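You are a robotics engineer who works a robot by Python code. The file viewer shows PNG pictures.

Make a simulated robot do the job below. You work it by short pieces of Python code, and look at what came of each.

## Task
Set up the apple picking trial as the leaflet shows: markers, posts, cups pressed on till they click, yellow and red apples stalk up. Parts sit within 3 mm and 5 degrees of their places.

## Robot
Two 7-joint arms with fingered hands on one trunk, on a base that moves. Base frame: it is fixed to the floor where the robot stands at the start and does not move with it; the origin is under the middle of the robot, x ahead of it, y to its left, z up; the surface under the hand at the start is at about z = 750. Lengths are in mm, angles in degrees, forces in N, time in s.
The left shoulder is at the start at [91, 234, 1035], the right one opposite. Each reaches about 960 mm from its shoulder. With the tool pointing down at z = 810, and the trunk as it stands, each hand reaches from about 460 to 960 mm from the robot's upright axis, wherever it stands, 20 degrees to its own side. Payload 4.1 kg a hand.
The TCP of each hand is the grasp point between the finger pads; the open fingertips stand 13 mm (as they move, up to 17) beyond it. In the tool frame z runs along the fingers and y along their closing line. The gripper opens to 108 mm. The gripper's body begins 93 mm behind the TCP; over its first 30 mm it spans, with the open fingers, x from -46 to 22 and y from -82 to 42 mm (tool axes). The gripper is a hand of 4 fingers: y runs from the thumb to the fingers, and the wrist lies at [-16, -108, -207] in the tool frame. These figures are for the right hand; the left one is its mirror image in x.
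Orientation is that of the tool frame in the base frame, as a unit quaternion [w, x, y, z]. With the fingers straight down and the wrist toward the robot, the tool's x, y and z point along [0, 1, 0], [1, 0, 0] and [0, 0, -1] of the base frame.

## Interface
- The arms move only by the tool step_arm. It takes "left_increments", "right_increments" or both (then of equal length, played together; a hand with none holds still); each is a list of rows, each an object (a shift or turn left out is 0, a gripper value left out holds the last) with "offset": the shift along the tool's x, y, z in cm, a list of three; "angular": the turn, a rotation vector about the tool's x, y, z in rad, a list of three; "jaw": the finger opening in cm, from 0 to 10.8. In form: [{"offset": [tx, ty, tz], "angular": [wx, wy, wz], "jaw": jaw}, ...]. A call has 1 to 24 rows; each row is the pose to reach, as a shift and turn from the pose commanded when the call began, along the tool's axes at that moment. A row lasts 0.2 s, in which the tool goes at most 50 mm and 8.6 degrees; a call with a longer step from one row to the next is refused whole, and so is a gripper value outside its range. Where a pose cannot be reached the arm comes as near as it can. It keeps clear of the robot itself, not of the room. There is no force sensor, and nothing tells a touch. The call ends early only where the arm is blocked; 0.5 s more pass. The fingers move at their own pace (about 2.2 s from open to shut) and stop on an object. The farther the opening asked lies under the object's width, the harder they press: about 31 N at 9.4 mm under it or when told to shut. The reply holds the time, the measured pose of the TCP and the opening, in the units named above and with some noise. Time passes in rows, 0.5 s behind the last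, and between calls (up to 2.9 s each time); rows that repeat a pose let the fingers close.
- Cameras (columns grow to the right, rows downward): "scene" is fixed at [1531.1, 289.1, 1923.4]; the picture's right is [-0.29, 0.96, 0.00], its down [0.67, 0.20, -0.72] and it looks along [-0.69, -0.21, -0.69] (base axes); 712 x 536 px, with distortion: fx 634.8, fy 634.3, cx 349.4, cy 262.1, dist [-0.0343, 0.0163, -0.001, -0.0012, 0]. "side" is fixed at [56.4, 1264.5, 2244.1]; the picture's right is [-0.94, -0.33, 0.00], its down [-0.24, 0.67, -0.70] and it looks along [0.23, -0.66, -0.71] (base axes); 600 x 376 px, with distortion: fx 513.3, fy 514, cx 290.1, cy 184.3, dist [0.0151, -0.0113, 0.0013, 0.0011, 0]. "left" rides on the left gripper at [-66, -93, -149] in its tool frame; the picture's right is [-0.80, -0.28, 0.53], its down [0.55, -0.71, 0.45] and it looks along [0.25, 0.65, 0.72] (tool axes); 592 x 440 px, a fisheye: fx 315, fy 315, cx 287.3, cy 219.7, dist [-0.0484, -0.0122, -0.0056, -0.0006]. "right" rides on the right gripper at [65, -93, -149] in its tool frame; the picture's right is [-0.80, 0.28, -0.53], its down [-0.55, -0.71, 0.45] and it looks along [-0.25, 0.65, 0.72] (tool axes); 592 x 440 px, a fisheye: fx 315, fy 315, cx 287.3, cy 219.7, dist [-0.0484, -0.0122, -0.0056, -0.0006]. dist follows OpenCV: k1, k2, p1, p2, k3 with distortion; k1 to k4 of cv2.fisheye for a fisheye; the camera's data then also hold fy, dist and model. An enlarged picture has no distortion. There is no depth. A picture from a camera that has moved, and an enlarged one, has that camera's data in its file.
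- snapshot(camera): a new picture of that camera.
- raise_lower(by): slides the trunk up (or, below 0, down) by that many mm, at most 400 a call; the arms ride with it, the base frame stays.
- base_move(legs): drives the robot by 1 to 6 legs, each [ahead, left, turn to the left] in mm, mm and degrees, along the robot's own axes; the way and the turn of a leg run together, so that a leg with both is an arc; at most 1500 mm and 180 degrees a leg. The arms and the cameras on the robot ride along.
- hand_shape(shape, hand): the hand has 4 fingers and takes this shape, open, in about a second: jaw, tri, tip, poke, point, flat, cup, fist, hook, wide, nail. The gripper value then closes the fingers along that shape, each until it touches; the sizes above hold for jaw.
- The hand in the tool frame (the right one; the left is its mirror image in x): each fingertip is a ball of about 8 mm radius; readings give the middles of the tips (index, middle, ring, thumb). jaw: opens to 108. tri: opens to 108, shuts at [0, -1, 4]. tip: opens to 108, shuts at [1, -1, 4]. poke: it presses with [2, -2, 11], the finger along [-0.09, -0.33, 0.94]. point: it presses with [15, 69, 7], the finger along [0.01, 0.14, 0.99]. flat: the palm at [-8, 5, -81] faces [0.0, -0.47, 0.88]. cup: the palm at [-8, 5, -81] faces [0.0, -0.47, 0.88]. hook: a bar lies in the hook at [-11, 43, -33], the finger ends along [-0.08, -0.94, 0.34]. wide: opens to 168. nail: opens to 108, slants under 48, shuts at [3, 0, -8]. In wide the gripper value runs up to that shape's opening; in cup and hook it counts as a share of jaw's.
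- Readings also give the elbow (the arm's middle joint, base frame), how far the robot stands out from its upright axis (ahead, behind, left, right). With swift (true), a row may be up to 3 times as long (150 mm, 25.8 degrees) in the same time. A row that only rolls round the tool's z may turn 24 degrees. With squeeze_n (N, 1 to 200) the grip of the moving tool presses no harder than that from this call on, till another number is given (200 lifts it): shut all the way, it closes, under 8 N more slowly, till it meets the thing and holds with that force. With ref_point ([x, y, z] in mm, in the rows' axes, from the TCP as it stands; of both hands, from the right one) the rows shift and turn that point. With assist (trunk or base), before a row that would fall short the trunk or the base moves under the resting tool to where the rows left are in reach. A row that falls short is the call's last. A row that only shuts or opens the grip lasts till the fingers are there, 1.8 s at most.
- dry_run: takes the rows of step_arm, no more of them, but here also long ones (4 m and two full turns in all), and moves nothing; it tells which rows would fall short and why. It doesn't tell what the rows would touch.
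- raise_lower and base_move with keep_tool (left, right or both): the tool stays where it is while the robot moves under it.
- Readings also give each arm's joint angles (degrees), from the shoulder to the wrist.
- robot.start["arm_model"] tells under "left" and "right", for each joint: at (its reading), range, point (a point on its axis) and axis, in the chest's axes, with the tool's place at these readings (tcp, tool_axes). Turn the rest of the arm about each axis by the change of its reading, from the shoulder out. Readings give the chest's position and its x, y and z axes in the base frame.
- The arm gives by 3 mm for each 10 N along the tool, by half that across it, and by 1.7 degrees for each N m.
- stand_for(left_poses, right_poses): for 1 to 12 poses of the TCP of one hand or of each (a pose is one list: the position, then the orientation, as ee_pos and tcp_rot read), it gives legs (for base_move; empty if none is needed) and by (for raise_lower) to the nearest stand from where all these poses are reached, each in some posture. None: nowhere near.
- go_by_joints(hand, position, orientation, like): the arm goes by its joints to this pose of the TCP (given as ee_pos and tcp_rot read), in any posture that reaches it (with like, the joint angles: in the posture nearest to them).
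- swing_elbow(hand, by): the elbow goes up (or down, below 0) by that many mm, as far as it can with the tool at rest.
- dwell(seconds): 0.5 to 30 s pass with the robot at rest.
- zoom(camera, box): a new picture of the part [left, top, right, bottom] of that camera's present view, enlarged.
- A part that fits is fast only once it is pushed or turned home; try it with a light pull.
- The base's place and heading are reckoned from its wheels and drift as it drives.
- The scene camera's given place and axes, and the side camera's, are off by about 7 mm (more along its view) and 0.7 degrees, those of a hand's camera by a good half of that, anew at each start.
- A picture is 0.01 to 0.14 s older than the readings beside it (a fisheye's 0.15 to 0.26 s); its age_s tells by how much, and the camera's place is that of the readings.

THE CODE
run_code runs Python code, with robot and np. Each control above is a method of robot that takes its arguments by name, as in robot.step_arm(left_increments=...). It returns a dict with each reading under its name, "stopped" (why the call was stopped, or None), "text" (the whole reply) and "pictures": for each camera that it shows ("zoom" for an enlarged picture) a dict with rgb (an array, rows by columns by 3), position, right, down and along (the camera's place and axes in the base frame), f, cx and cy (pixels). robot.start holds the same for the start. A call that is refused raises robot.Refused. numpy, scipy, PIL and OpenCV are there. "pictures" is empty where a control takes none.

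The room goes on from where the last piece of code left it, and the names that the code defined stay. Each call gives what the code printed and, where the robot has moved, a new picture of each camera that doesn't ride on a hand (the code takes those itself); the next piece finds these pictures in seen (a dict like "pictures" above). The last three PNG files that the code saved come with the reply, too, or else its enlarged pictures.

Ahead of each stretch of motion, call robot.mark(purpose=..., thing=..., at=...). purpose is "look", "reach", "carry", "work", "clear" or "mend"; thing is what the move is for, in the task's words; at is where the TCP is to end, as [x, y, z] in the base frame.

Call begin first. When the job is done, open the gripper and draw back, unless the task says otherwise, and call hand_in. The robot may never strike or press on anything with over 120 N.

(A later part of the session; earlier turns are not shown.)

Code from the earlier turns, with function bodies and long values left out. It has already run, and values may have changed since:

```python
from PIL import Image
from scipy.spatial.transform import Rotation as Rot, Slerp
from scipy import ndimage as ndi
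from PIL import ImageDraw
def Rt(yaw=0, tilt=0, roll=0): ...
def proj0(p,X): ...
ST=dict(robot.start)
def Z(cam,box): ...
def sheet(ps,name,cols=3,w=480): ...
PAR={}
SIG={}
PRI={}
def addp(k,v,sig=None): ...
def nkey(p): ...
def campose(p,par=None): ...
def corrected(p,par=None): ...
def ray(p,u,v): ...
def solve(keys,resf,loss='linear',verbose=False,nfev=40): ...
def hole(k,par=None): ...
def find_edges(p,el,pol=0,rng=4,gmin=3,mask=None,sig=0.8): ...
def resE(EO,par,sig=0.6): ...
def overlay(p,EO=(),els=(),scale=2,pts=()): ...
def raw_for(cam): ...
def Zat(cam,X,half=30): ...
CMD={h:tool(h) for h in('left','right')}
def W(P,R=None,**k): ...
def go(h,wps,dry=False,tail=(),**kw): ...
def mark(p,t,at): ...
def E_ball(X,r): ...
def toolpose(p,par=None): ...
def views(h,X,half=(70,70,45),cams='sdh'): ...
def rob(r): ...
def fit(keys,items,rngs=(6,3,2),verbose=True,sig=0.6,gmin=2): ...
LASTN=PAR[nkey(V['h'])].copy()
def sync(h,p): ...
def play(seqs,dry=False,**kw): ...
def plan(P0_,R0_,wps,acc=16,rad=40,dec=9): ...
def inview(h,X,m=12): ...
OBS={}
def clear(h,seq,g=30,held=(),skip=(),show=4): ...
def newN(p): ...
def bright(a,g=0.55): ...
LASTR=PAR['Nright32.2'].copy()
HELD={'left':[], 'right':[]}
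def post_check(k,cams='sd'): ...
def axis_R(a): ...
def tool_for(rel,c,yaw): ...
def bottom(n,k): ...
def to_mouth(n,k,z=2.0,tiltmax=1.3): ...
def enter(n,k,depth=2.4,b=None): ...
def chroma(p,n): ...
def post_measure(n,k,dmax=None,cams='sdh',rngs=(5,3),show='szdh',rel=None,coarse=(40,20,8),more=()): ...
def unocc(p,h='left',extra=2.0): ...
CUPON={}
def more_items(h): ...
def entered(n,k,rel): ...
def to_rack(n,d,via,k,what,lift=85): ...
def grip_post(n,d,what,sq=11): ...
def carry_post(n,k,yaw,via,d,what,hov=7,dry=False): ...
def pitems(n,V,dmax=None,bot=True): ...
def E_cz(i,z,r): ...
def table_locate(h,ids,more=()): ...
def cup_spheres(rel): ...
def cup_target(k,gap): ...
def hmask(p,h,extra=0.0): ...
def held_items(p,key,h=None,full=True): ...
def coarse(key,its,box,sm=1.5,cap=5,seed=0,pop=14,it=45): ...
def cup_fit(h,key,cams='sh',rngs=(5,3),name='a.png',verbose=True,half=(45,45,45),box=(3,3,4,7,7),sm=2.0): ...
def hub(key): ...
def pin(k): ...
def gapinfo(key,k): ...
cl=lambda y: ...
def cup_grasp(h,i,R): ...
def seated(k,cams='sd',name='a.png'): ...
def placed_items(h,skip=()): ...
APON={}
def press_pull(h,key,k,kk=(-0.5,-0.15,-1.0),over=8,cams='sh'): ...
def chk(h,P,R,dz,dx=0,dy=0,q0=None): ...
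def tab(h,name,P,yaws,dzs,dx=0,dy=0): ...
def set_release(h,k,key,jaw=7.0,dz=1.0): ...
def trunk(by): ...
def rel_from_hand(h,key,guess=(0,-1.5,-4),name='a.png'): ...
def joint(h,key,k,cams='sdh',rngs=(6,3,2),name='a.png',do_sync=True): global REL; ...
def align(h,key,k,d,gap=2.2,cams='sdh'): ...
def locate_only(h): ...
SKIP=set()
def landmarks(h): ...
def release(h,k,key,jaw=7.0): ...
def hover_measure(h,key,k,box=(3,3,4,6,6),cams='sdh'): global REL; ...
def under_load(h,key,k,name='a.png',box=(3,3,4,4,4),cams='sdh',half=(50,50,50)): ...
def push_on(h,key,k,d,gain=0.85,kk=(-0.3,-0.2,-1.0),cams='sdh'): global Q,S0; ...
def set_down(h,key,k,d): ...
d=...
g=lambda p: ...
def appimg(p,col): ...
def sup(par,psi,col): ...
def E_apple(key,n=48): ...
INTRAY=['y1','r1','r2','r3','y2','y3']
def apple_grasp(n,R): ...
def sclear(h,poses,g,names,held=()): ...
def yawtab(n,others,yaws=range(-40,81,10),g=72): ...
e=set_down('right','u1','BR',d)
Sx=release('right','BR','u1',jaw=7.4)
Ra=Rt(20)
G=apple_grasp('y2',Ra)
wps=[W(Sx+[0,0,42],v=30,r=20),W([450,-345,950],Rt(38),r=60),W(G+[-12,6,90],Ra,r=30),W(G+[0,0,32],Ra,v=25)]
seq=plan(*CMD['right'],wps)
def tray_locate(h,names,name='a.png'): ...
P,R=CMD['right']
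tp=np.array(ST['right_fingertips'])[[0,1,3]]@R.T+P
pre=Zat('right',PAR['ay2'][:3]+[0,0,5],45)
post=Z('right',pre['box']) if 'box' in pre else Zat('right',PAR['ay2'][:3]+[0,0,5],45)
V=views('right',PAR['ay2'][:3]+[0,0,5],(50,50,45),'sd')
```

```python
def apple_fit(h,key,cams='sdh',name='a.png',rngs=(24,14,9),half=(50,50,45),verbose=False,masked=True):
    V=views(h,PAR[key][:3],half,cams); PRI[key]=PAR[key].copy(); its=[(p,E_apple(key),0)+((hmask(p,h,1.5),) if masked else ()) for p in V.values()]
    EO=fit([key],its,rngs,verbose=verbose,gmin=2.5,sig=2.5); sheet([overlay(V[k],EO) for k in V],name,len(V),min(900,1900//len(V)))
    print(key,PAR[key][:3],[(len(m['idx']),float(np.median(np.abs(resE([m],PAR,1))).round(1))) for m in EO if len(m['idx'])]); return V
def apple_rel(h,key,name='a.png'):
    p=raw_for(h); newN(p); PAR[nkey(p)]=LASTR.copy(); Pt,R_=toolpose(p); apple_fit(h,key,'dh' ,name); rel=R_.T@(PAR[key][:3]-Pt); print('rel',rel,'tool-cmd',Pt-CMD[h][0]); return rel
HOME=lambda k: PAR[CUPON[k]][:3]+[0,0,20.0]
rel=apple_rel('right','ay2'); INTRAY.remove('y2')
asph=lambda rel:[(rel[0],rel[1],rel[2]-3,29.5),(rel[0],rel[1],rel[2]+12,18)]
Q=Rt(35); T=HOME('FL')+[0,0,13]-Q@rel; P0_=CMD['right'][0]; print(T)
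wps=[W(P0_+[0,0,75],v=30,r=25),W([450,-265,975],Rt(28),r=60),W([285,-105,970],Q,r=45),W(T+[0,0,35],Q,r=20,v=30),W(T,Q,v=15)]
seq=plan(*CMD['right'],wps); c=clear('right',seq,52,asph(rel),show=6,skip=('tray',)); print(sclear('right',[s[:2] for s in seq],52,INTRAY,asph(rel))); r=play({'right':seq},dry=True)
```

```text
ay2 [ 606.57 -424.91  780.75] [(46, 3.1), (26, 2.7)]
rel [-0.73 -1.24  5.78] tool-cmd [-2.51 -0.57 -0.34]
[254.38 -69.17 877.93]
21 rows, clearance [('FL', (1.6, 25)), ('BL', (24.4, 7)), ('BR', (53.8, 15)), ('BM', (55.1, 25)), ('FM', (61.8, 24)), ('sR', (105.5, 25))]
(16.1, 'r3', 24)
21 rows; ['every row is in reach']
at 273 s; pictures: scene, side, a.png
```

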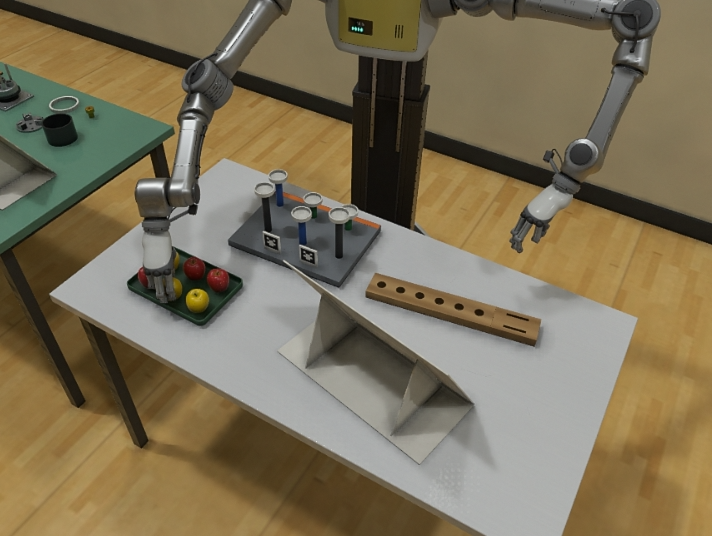

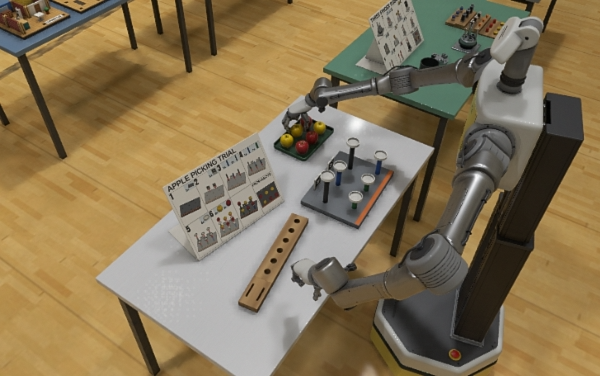

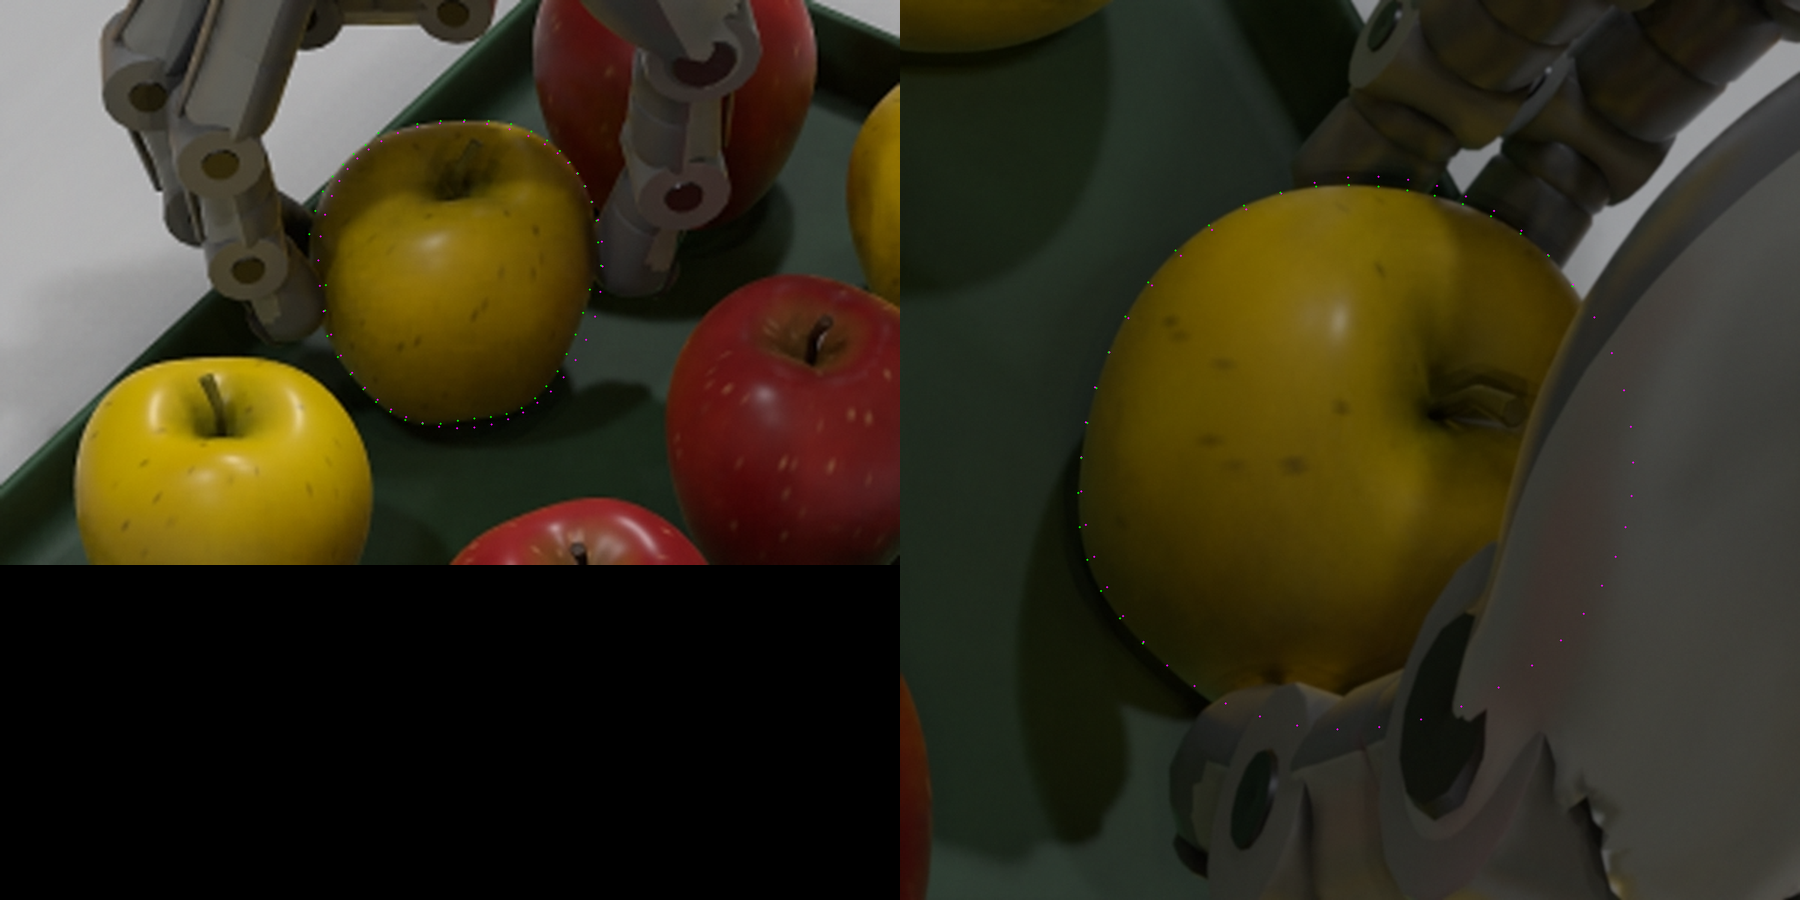

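```python
def apple_hover(h,key,k,rel,cams='sdh'):
    HELD[h]=asph(rel); SKIP.add(k); Pt,R_=locate_only(h); SKIP.clear(); p=raw_for(h); LASTR[:]=PAR[nkey(p)]; sync(h,p)
    PAR[key][:3]=Pt+R_@rel; print('pred',PAR[key][:3]); apple_fit(h,key,cams); d=PAR[key][:3]-HOME(k); print('apple-home',d,'rel',R_.T@(PAR[key][:3]-Pt),ST[h+'_fingertips']); return d
mark('carry','yellow apple',T)
play({'right':seq+[seq[-1]]})
d=apple_hover('right','ay2','FL',rel)
sheet([post,Zat('right',PAR['ay2'][:3]+[0,0,5],45)],'b.png',2,800)
```

```text
t=278.4 right n=22 at [258.3 -68.1 877.6] err [ 3.92  1.07 -0.33] [ 0.06  0.36 -0.03] grip 46.0 q [ 26  27 -69 124   6 -79  50]
Nright278.4 [-0.71 -0.59 -0.31  0.    0.03 -0.07] +- [3.81 3.22 3.38 0.53 0.59 0.62]
n 5 median |res| px 0.03 share>1px 0.0
true-cmd [2.15 0.04 0.69] [ 0.02  0.42 -0.08]
true-cmd [2.15 0.04 0.69] [ 0.02  0.42 -0.08]
pred [255.88 -70.43 872.84]
ay2 [255.63 -69.28 872.86] [(9, 2.4), (41, 1.7), (26, 2.2)]
apple-home [ 1.86  1.19 13.71] rel [ 0.36 -0.79  5.76] [[10.7, 28.7, 4.7], [-9.2, 31.3, 4.6], [-26.2, -3.6, -70.6], [-2.2, -33.3, 3.0]]
at 278 s; pictures: scene, side, a.png, b.png
```

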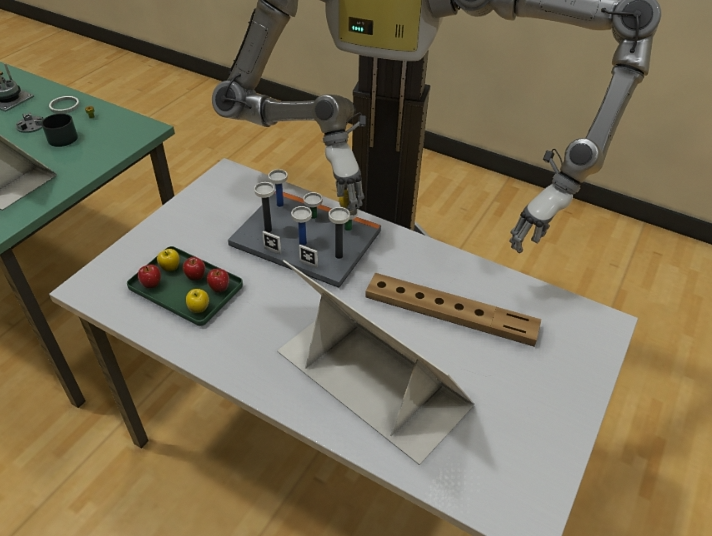

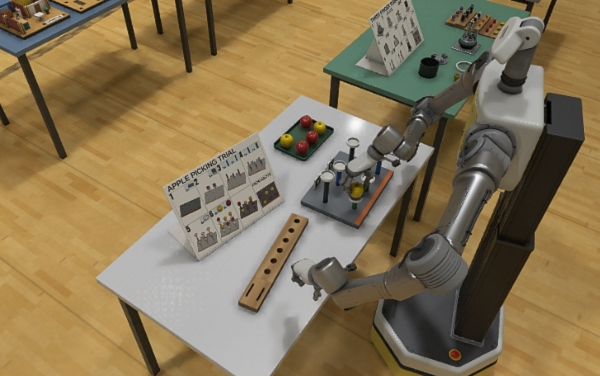

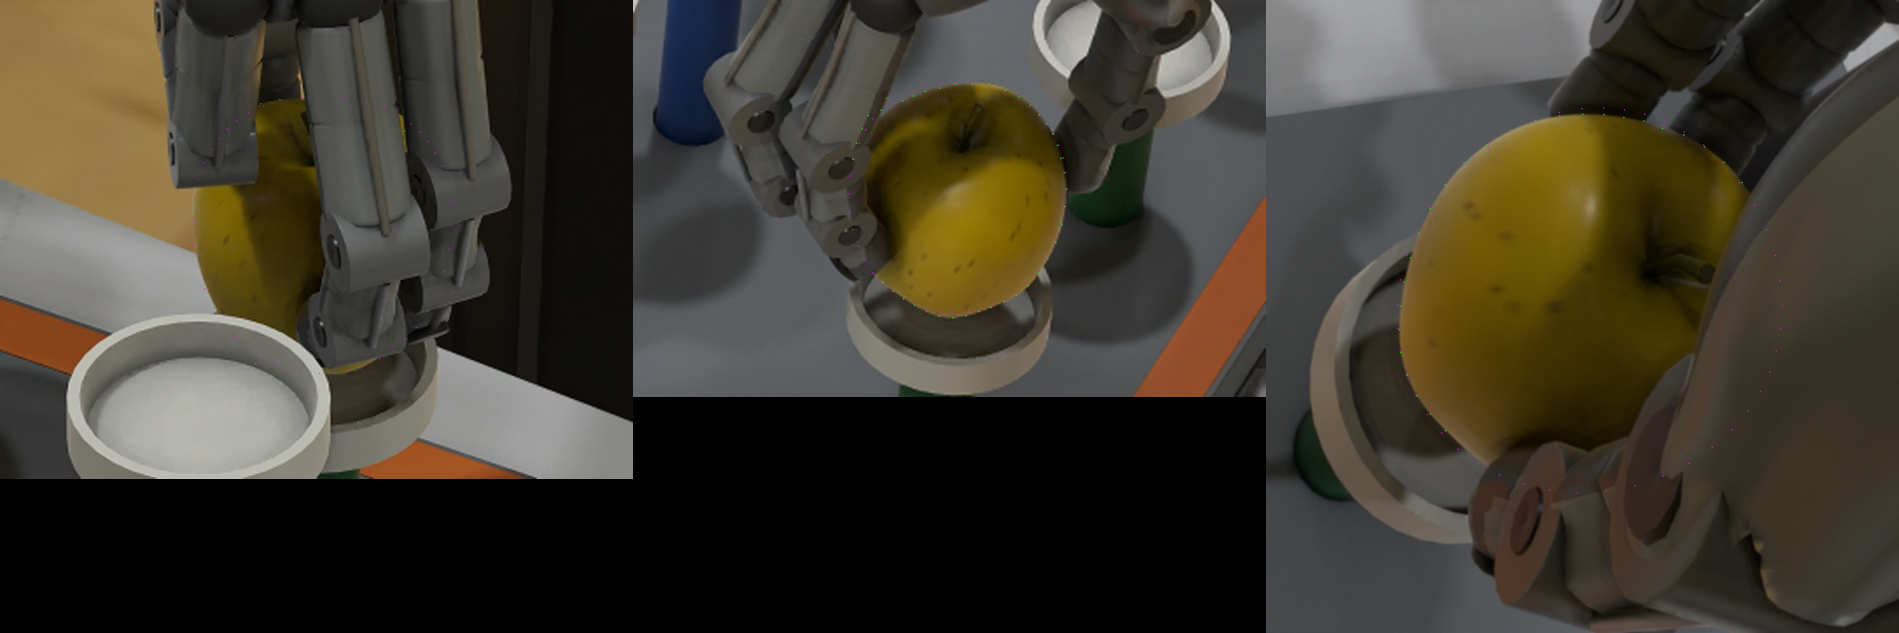

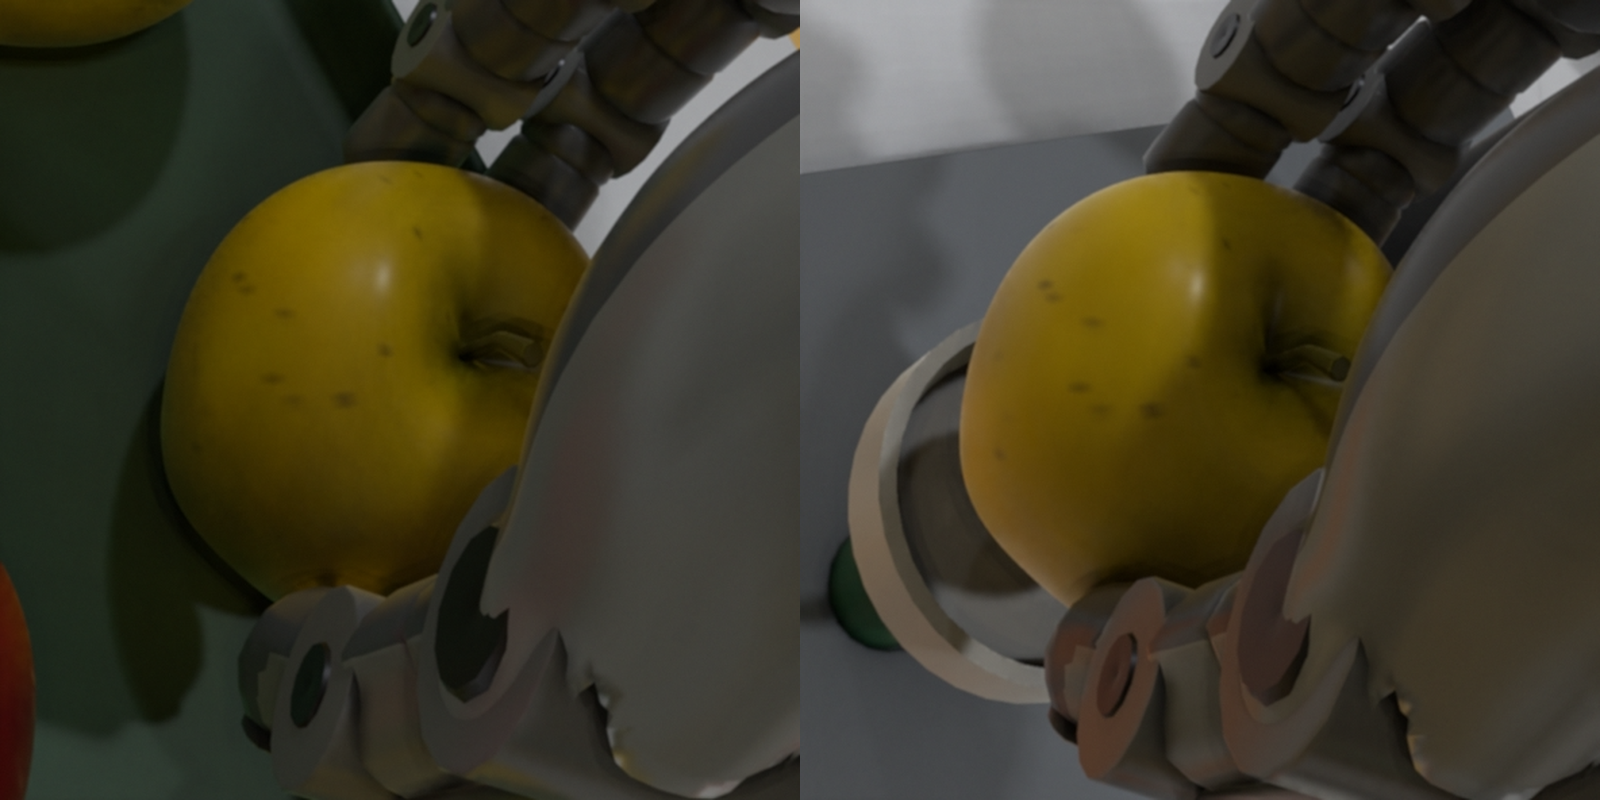

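```python
import cv2
def hit(o,d,c,col):
    psi=np.radians(np.linspace(0,180,61)); h,hp=sup(PAR,psi,col); r=h*np.sin(psi)+hp*np.cos(psi); z=h*np.cos(psi)-hp*np.sin(psi)
    t0=(c-o)@d; t=np.arange(t0-40,t0+5,0.1); X=o+t[:,None]*d-c; ins=(np.hypot(X[:,0],X[:,1])<np.interp(X[:,2],z[::-1],r[::-1],left=-1,right=-1))
    return X[np.argmax(ins)] if ins.any() else None
def sil_centre(p,key,guess_rel,h='right'):
    newN(p); Pt,R_=toolpose(p); k='a'+key[1]+'T'; addp(k,np.r_[Pt+R_@guess_rel,0,0],[5,5,5,.01,.01]); o=campose(p)[0]; L=np.linalg.norm(PAR[k][:3]-o)
    sv=CMD[h]; CMD[h]=(Pt,R_); g0=ST[h+'_grip_width']; ST[h+'_grip_width']=48; m=hmask(p,h,3); ST[h+'_grip_width']=g0; CMD[h]=sv
    for rng in(24,14,9):
        EO=[find_edges(p,E_apple(k),0,rng,gmin=2,mask=m,sig=1.0)]
        solve([k],lambda par:np.r_[rob(resE(EO,par,3)),(np.linalg.norm(par[k][:3]-o)-L)/0.05])
    return PAR[k][:3].copy(),Pt,R_
def hp_(p):
    g=np.log(p['rgb'][...,:2].astype(float).mean(2)+4); v=ndi.gaussian_filter(g,1.5)-ndi.gaussian_filter(g,6); return v
def apple_turn(p0,p1,key,rel0,rel1,name='b.png'):
    col=key[1]; c0,P0_,R0_=sil_centre(p0,key,rel0); c1,P1_,R1_=sil_centre(p1,key,rel1); A,B=hp_(p0),hp_(p1); sg=-1 if col=='y' else 1
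    S_=sg*A; mx=(S_==ndi.maximum_filter(S_,15))&(S_>0.03); pts=np.argwhere(mx); pts=pts[np.argsort(-S_[mx])][:250]; L=[]; w=11
    q1=corrected(p1)
    for v,u in pts:
        o,dd=ray(p0,u,v); x=hit(o,dd,c0,col)
        if x is None or -(x@dd)/np.linalg.norm(x)<0.5 or min(u,v)<w or max(u,v)>A.shape[0]-w-1: continue
        px_=p0['rgb'][v,u].astype(float)
        if px_[0]<1.5*px_[2]+5: continue
        u1,v1=np.round(proj0(q1,c1+R1_@R0_.T@x)[0]).astype(int); s=22
        if min(u1,v1)<w+s or max(u1,v1)>B.shape[0]-w-s-1: continue
        M=cv2.matchTemplate(B[v1-w-s:v1+w+s+1,u1-w-s:u1+w+s+1].astype(np.float32),A[v-w:v+w+1,u-w:u+w+1].astype(np.float32),cv2.TM_CCOEFF_NORMED); j=np.unravel_index(M.argmax(),M.shape)
        if M.max()<0.6: continue
        uv=(u1+j[1]-s,v1+j[0]-s); y=hit(*ray(p1,*uv),c1,col)
        if y is not None: L.append((R0_.T@x,R1_.T@y,(u,v),uv))
    a=np.array([l[0] for l in L]); b=np.array([l[1] for l in L]); best=None
    for i in range(len(L)):
        for j in range(i):
            if np.linalg.norm(a[i]-a[j])<8: continue
            Rr=Rot.align_vectors(b[[i,j]],a[[i,j]])[0]; ok=np.linalg.norm(Rr.apply(a)-b,axis=1)<0.6
            if best is None or ok.sum()>best.sum(): best=ok
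    Rr=Rot.align_vectors(b[best],a[best])[0]; Dw=R1_@Rr.as_matrix()@R0_.T; ax=Dw[:,2]
    ims=[]
    for p,j in((p0,2),(p1,3)):
        im=Image.fromarray(bright(p['rgb'])); dr=ImageDraw.Draw(im)
        for l,ok in zip(L,best): dr.ellipse([l[j][0]-9,l[j][1]-9,l[j][0]+9,l[j][1]+9],outline=(0,255,0) if ok else (0,0,255))
        ims.append(np.array(im))
    sheet(ims,name,2,600); print('spots',best.sum(),'of',len(L),'turn in tool deg',np.degrees(Rr.as_rotvec()),'axis lean deg',np.degrees(ax[:2]),'shift in hand',R1_.T@(c1-P1_)-R0_.T@(c0-P0_)); return ax
def apple_hover(h,key,k,rel,pre=None,cams='sdh'):
    HELD[h]=asph(rel); its=landmarks(h); p=its[0][0]; newN(p); nk=nkey(p); PAR[nk]=LASTR.copy(); PRI[nk]=np.r_[0,0,0,0.07,-0.2,0]; SIG[nk]=np.array([5,5,5,.12,.12,.1]); m=unocc(p,h,3)
    EO=fit([nk],[(a[0],a[1],a[2],m) for a in its],(30,14,6,3)); LASTR[:]=PAR[nk]; sync(h,p); Pt,R_=CMD[h]
    PAR[key][:3]=Pt+R_@rel; print('pred',PAR[key][:3]); V=apple_fit(h,key,cams); d=PAR[key][:3]-HOME(k); r2=R_.T@(PAR[key][:3]-Pt); print('apple-home',d,'rel',r2,ST[h+'_fingertips'])
    ax=np.array([0,0,1.])
    if pre is not None:
        try: ax=apple_turn(pre,V['h'],key,r2,r2)
        except Exception as e: print('no turn estimate',repr(e))
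    base=d[:2]-28*ax[:2]; print('base offset',base); return d,base,r2
LASTR[:]=[-1.6,-0.3,0.3,0.05,-0.2,0]
d,base,rel=apple_hover('right','ay2','FL',rel,pre)
```

```text
Nright278.4 [-1.6  -0.16 -0.23  0.08 -0.18 -0.08] +- [0.17 0.06 0.4  0.09 0.09 0.03]
n 58 median |res| px 0.46 share>1px 0.12
true-cmd [-0.9   0.43  0.08] [ 0.07 -0.21 -0.01]
pred [255.   -69.99 872.92]
ay2 [255.32 -69.07 872.54] [(10, 1.6), (41, 1.6), (26, 2.1)]
apple-home [ 1.55  1.41 13.39] rel [-0.15 -0.45  6.16] [[10.7, 28.7, 4.7], [-9.2, 31.3, 4.6], [-26.2, -3.6, -70.6], [-2.2, -33.3, 3.0]]
spots 17 of 35 turn in tool deg [0.19 0.99 0.17] axis lean deg [ 0.71 -0.83] shift in hand [ 0.59 -0.3   0.42]
base offset [1.2  1.81]
at 278 s; pictures: a.png, b.png
```

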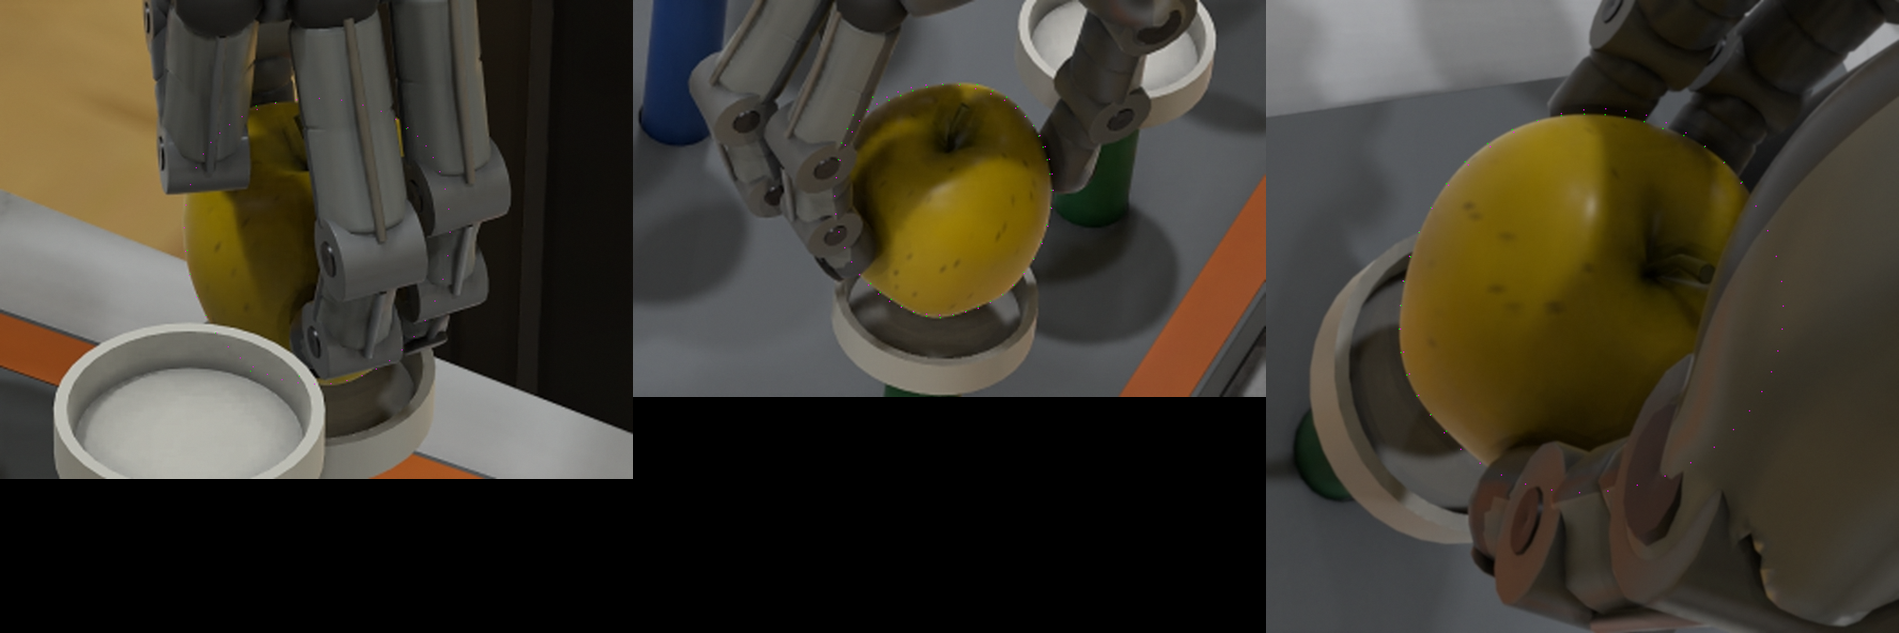

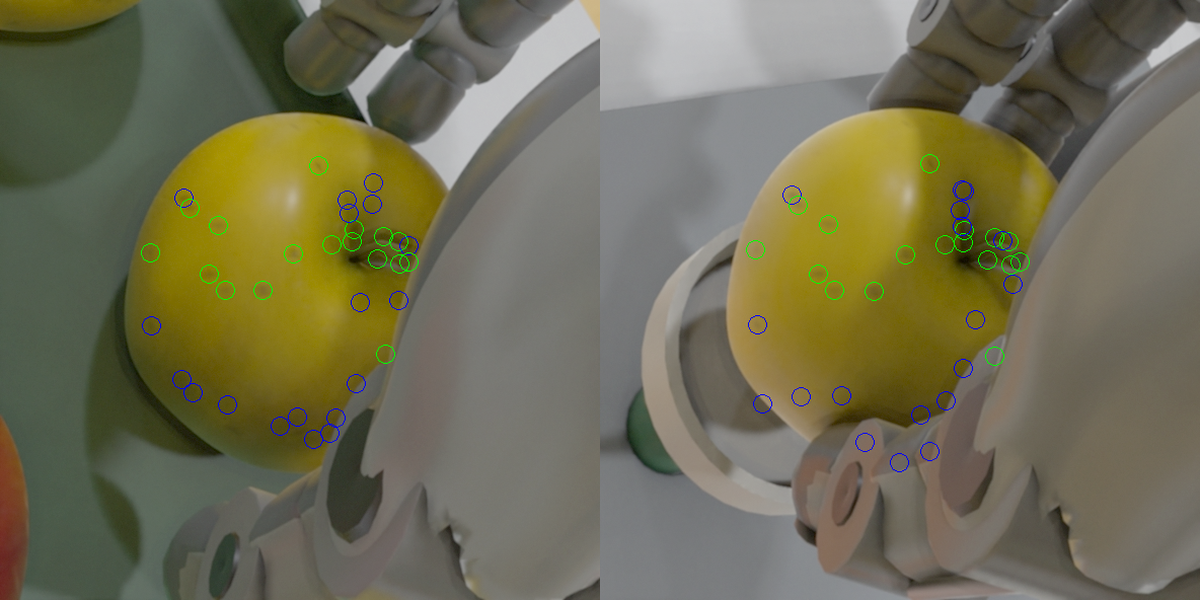

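```python
def apple_lower(h,key,k,d,base,rel,extra=0.5,colour='yellow apple'):
    P,Q=CMD[h]; lat=-np.r_[0.9*(base+0.5*(PAR[CUPON[k]][:2]-hole(k)[:2])),0]; D=d[2]+extra; E=P+lat-[0,0,D]; mark('carry',colour,E)
    rows=[P+lat*.6-[0,0,D*.25],P+lat-[0,0,D*.58],P+lat-[0,0,D*.85],E,E]
    play({h:[(x,Q,None) for x in rows]})
    p=raw_for(h); newN(p); nk=nkey(p); its=landmarks(h); PAR[nk]=LASTR.copy(); PRI[nk]=LASTR.copy(); SIG[nk]=np.array([3,3,3,.06,.06,.06]); m=unocc(p,h,3)
    fit([nk],[(a[0],a[1],a[2],m) for a in its],(20,10,5,3)); Pt,R_=toolpose(p); print('true-cmd',Pt-E)
    PAR[key][:3]=Pt+R_@rel; apple_fit(h,key,'sdh'); d=PAR[key][:3]-HOME(k); print('apple-home',d,'rel',R_.T@(PAR[key][:3]-Pt)); return d
d2=apple_lower('right','ay2','FL',d,base,rel)
```

```text
t=279.9 right n=5 at [256.8 -69.6 864. ] err [ 2.26  0.94 -0.8 ] [-0.09  0.05  0.07] grip 46.2 q [ 25  27 -70 122   5 -77  50]
Nright279.9 [-1.63  1.33  0.87  0.05 -0.2  -0.07] +- [0.12 0.06 0.27 0.06 0.05 0.02]
n 36 median |res| px 0.14 share>1px 0.08
true-cmd [-0.11 -0.24 -1.18]
ay2 [254.07 -70.87 857.2 ] [(8, 4.0), (42, 2.1), (26, 2.3)]
apple-home [ 0.3  -0.39 -1.95] rel [ 0.12 -0.33  6.43]
at 280 s; pictures: scene, side, a.png
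```

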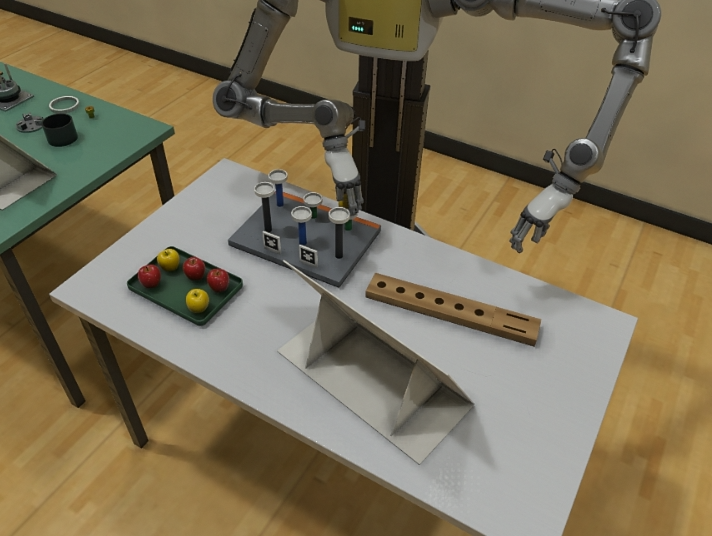

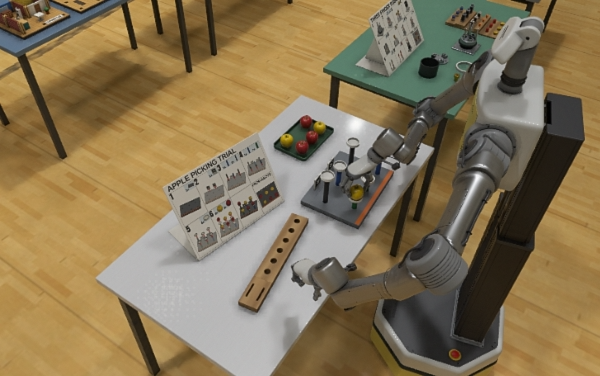

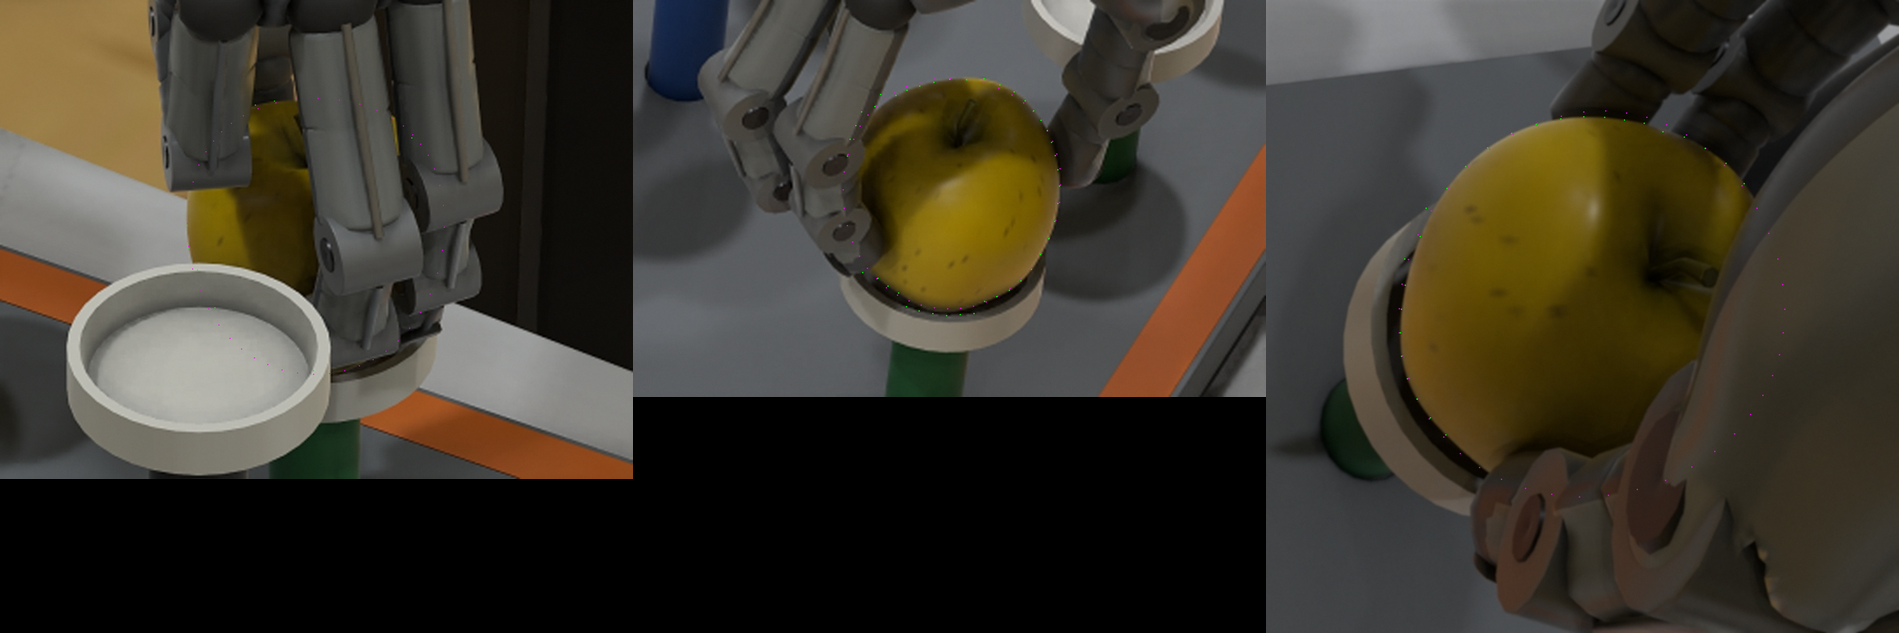

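```python
def apple_release(h,key,k,down=0.0,jaw=7.4,colour='apple'):
    P,Q=CMD[h]; P=P-[0,0,down]; mark('clear',colour,P+[0,0,50]); play({h:([(P,Q,None)] if down else [])+[(P,Q,jaw)]}); HELD[h]=[]; APON[k]=key
    c=PAR[CUPON[k]][:3]; OBS[k]=[(*c[:2],26,c[2]+.5)]; return P
Sx=apple_release('right','ay2','FL',0.8,colour='yellow apple')
apple_fit('right','ay2','sdh'); print(PAR['ay2'][:3]-HOME('FL'))
PLACED=lambda:[v[1:] for v in APON.values()]
Ra=Rt(36); G=apple_grasp('r2',Ra); print(G)
wps=[W(Sx+[0,0,60],v=30,r=20),W([300,-120,965],Ra,r=40),W([470,-255,955],Ra,r=60),W(G+[-8,6,95],Ra,r=30),W(G+[0,0,14],Ra,v=25,r=8),W(G,Ra,v=18)]
seq=plan(*CMD['right'],wps); c=clear('right',seq,74,show=5); print(sclear('right',[s[:2] for s in seq],74,[n for n in INTRAY if n!='r2']),sclear('right',[s[:2] for s in seq],74,['r2']),sclear('right',[s[:2] for s in seq],74,PLACED())); r=play({'right':seq},dry=True)
```

```text
t=281.6 right n=2 at [256.4 -69.4 863.2] err [ 1.86  1.14 -0.8 ] [-0.09  0.05  0.07] grip 74.4 q [ 25  27 -70 122   5 -77  50]
ay2 [254.04 -69.28 857.88] [(7, 2.7), (48, 1.8), (32, 3.1)]
[ 0.26  1.2  -1.26]
[ 549.72 -322.18  789.11]
18 rows, clearance [('tray', (8.1, 0)), ('BL', (20.6, 7)), ('FL', (21.8, 15)), ('BR', (44.1, 15)), ('FM', (53.6, 15))]
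(14.6, 'r1', 15) (5.1, 'r2', 15) (8.6, 'y2', 0)
18 rows; ['every row is in reach']
at 282 s; pictures: scene, side, a.png
```

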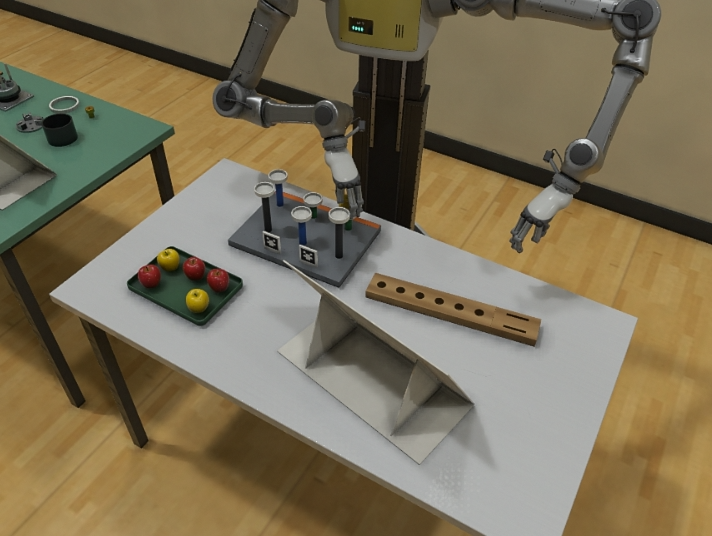

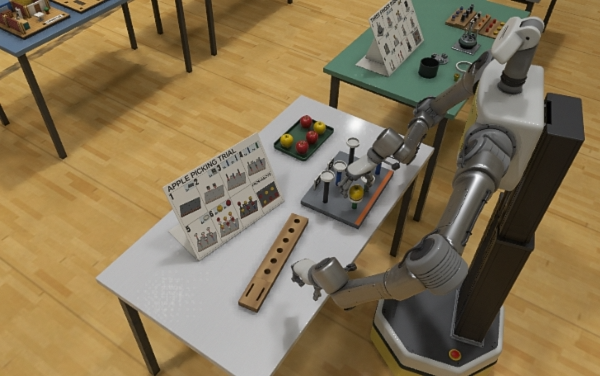

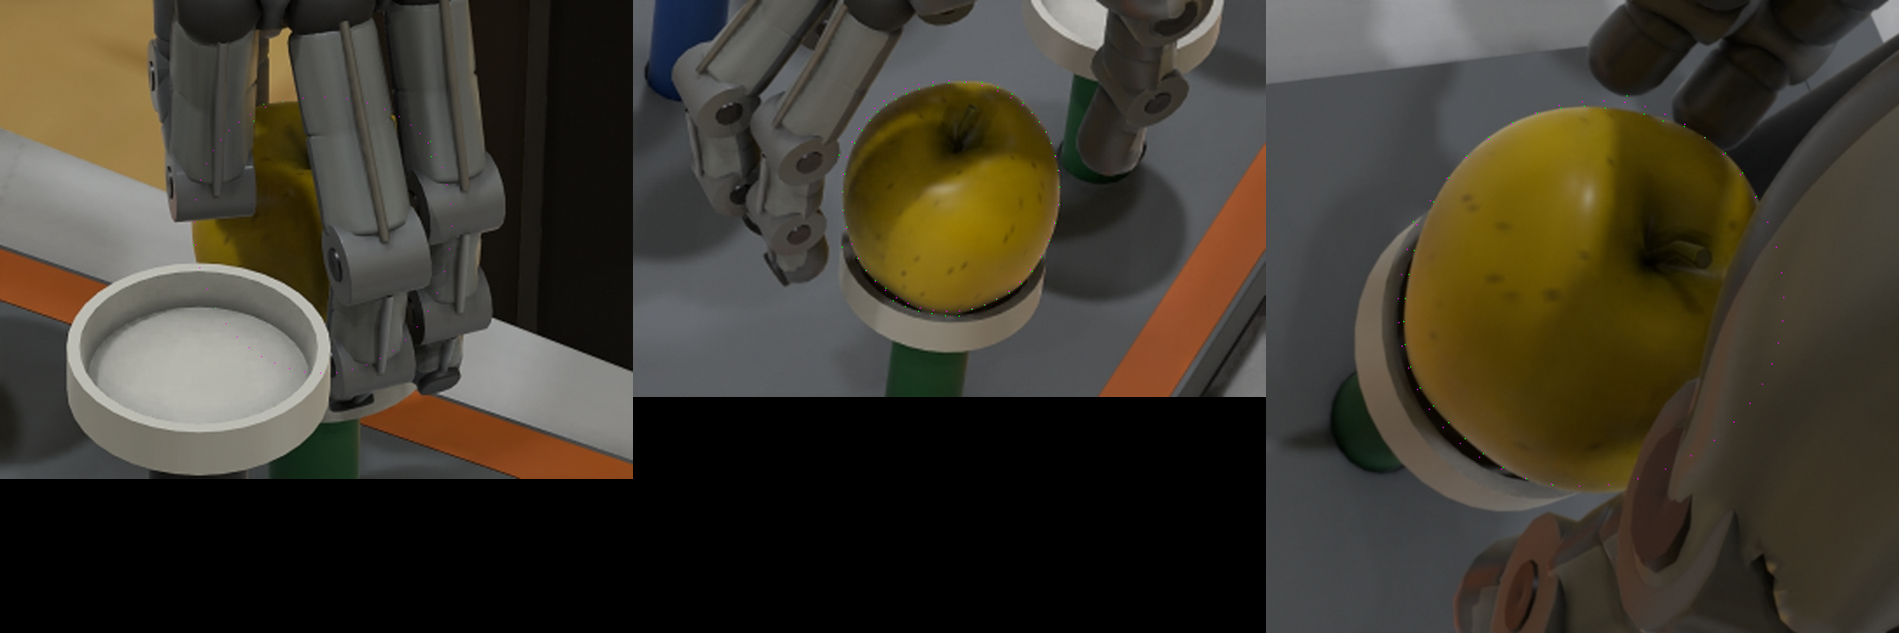

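```python
def apple_check(k,cams='sd',name='c.png',masked=False):
    key=APON[k]; apple_fit('right',key,cams,name=name,masked=masked,half=(45,45,45)); print(k,'apple-cup',PAR[key][:3]-PAR[CUPON[k]][:3],'apple-hole',(PAR[key][:3]-hole(k))[:2])
mark('reach','red apple',G); play({'right':seq+[seq[-1]]})
apple_check('FL')
tray_locate('right',['r2']+[n for n in INTRAY if n!='r2'])
P,R=CMD['right']; print('apple in tool',R.T@(PAR['ar2'][:3]-P))
```

```text
t=285.8 right n=19 at [ 552.2 -319.8  787.3] err [ 2.48  2.38 -1.81] [-0.2   0.36 -0.1 ] grip 74.5 q [ 40  36 -52  70  57 -40  -3]
ay2 [253.59 -69.42 856.81] [(40, 2.2), (48, 1.6)]
FL apple-cup [-0.18  1.05 17.66] apple-hole [-0.19  1.54]
Nright285.8 [-3.58 -0.66 -0.67  0.08 -0.18 -0.07] +- [0.17 0.12 0.27 0.1  0.1  0.09]
n 63 median |res| px 2.73 share>1px 0.76
true-cmd [-0.51  0.43 -0.39] [-0.21  0.18 -0.06]
apple in tool [-1.44 -1.31  7.62]
at 286 s; pictures: scene, side, c.png, a.png
```

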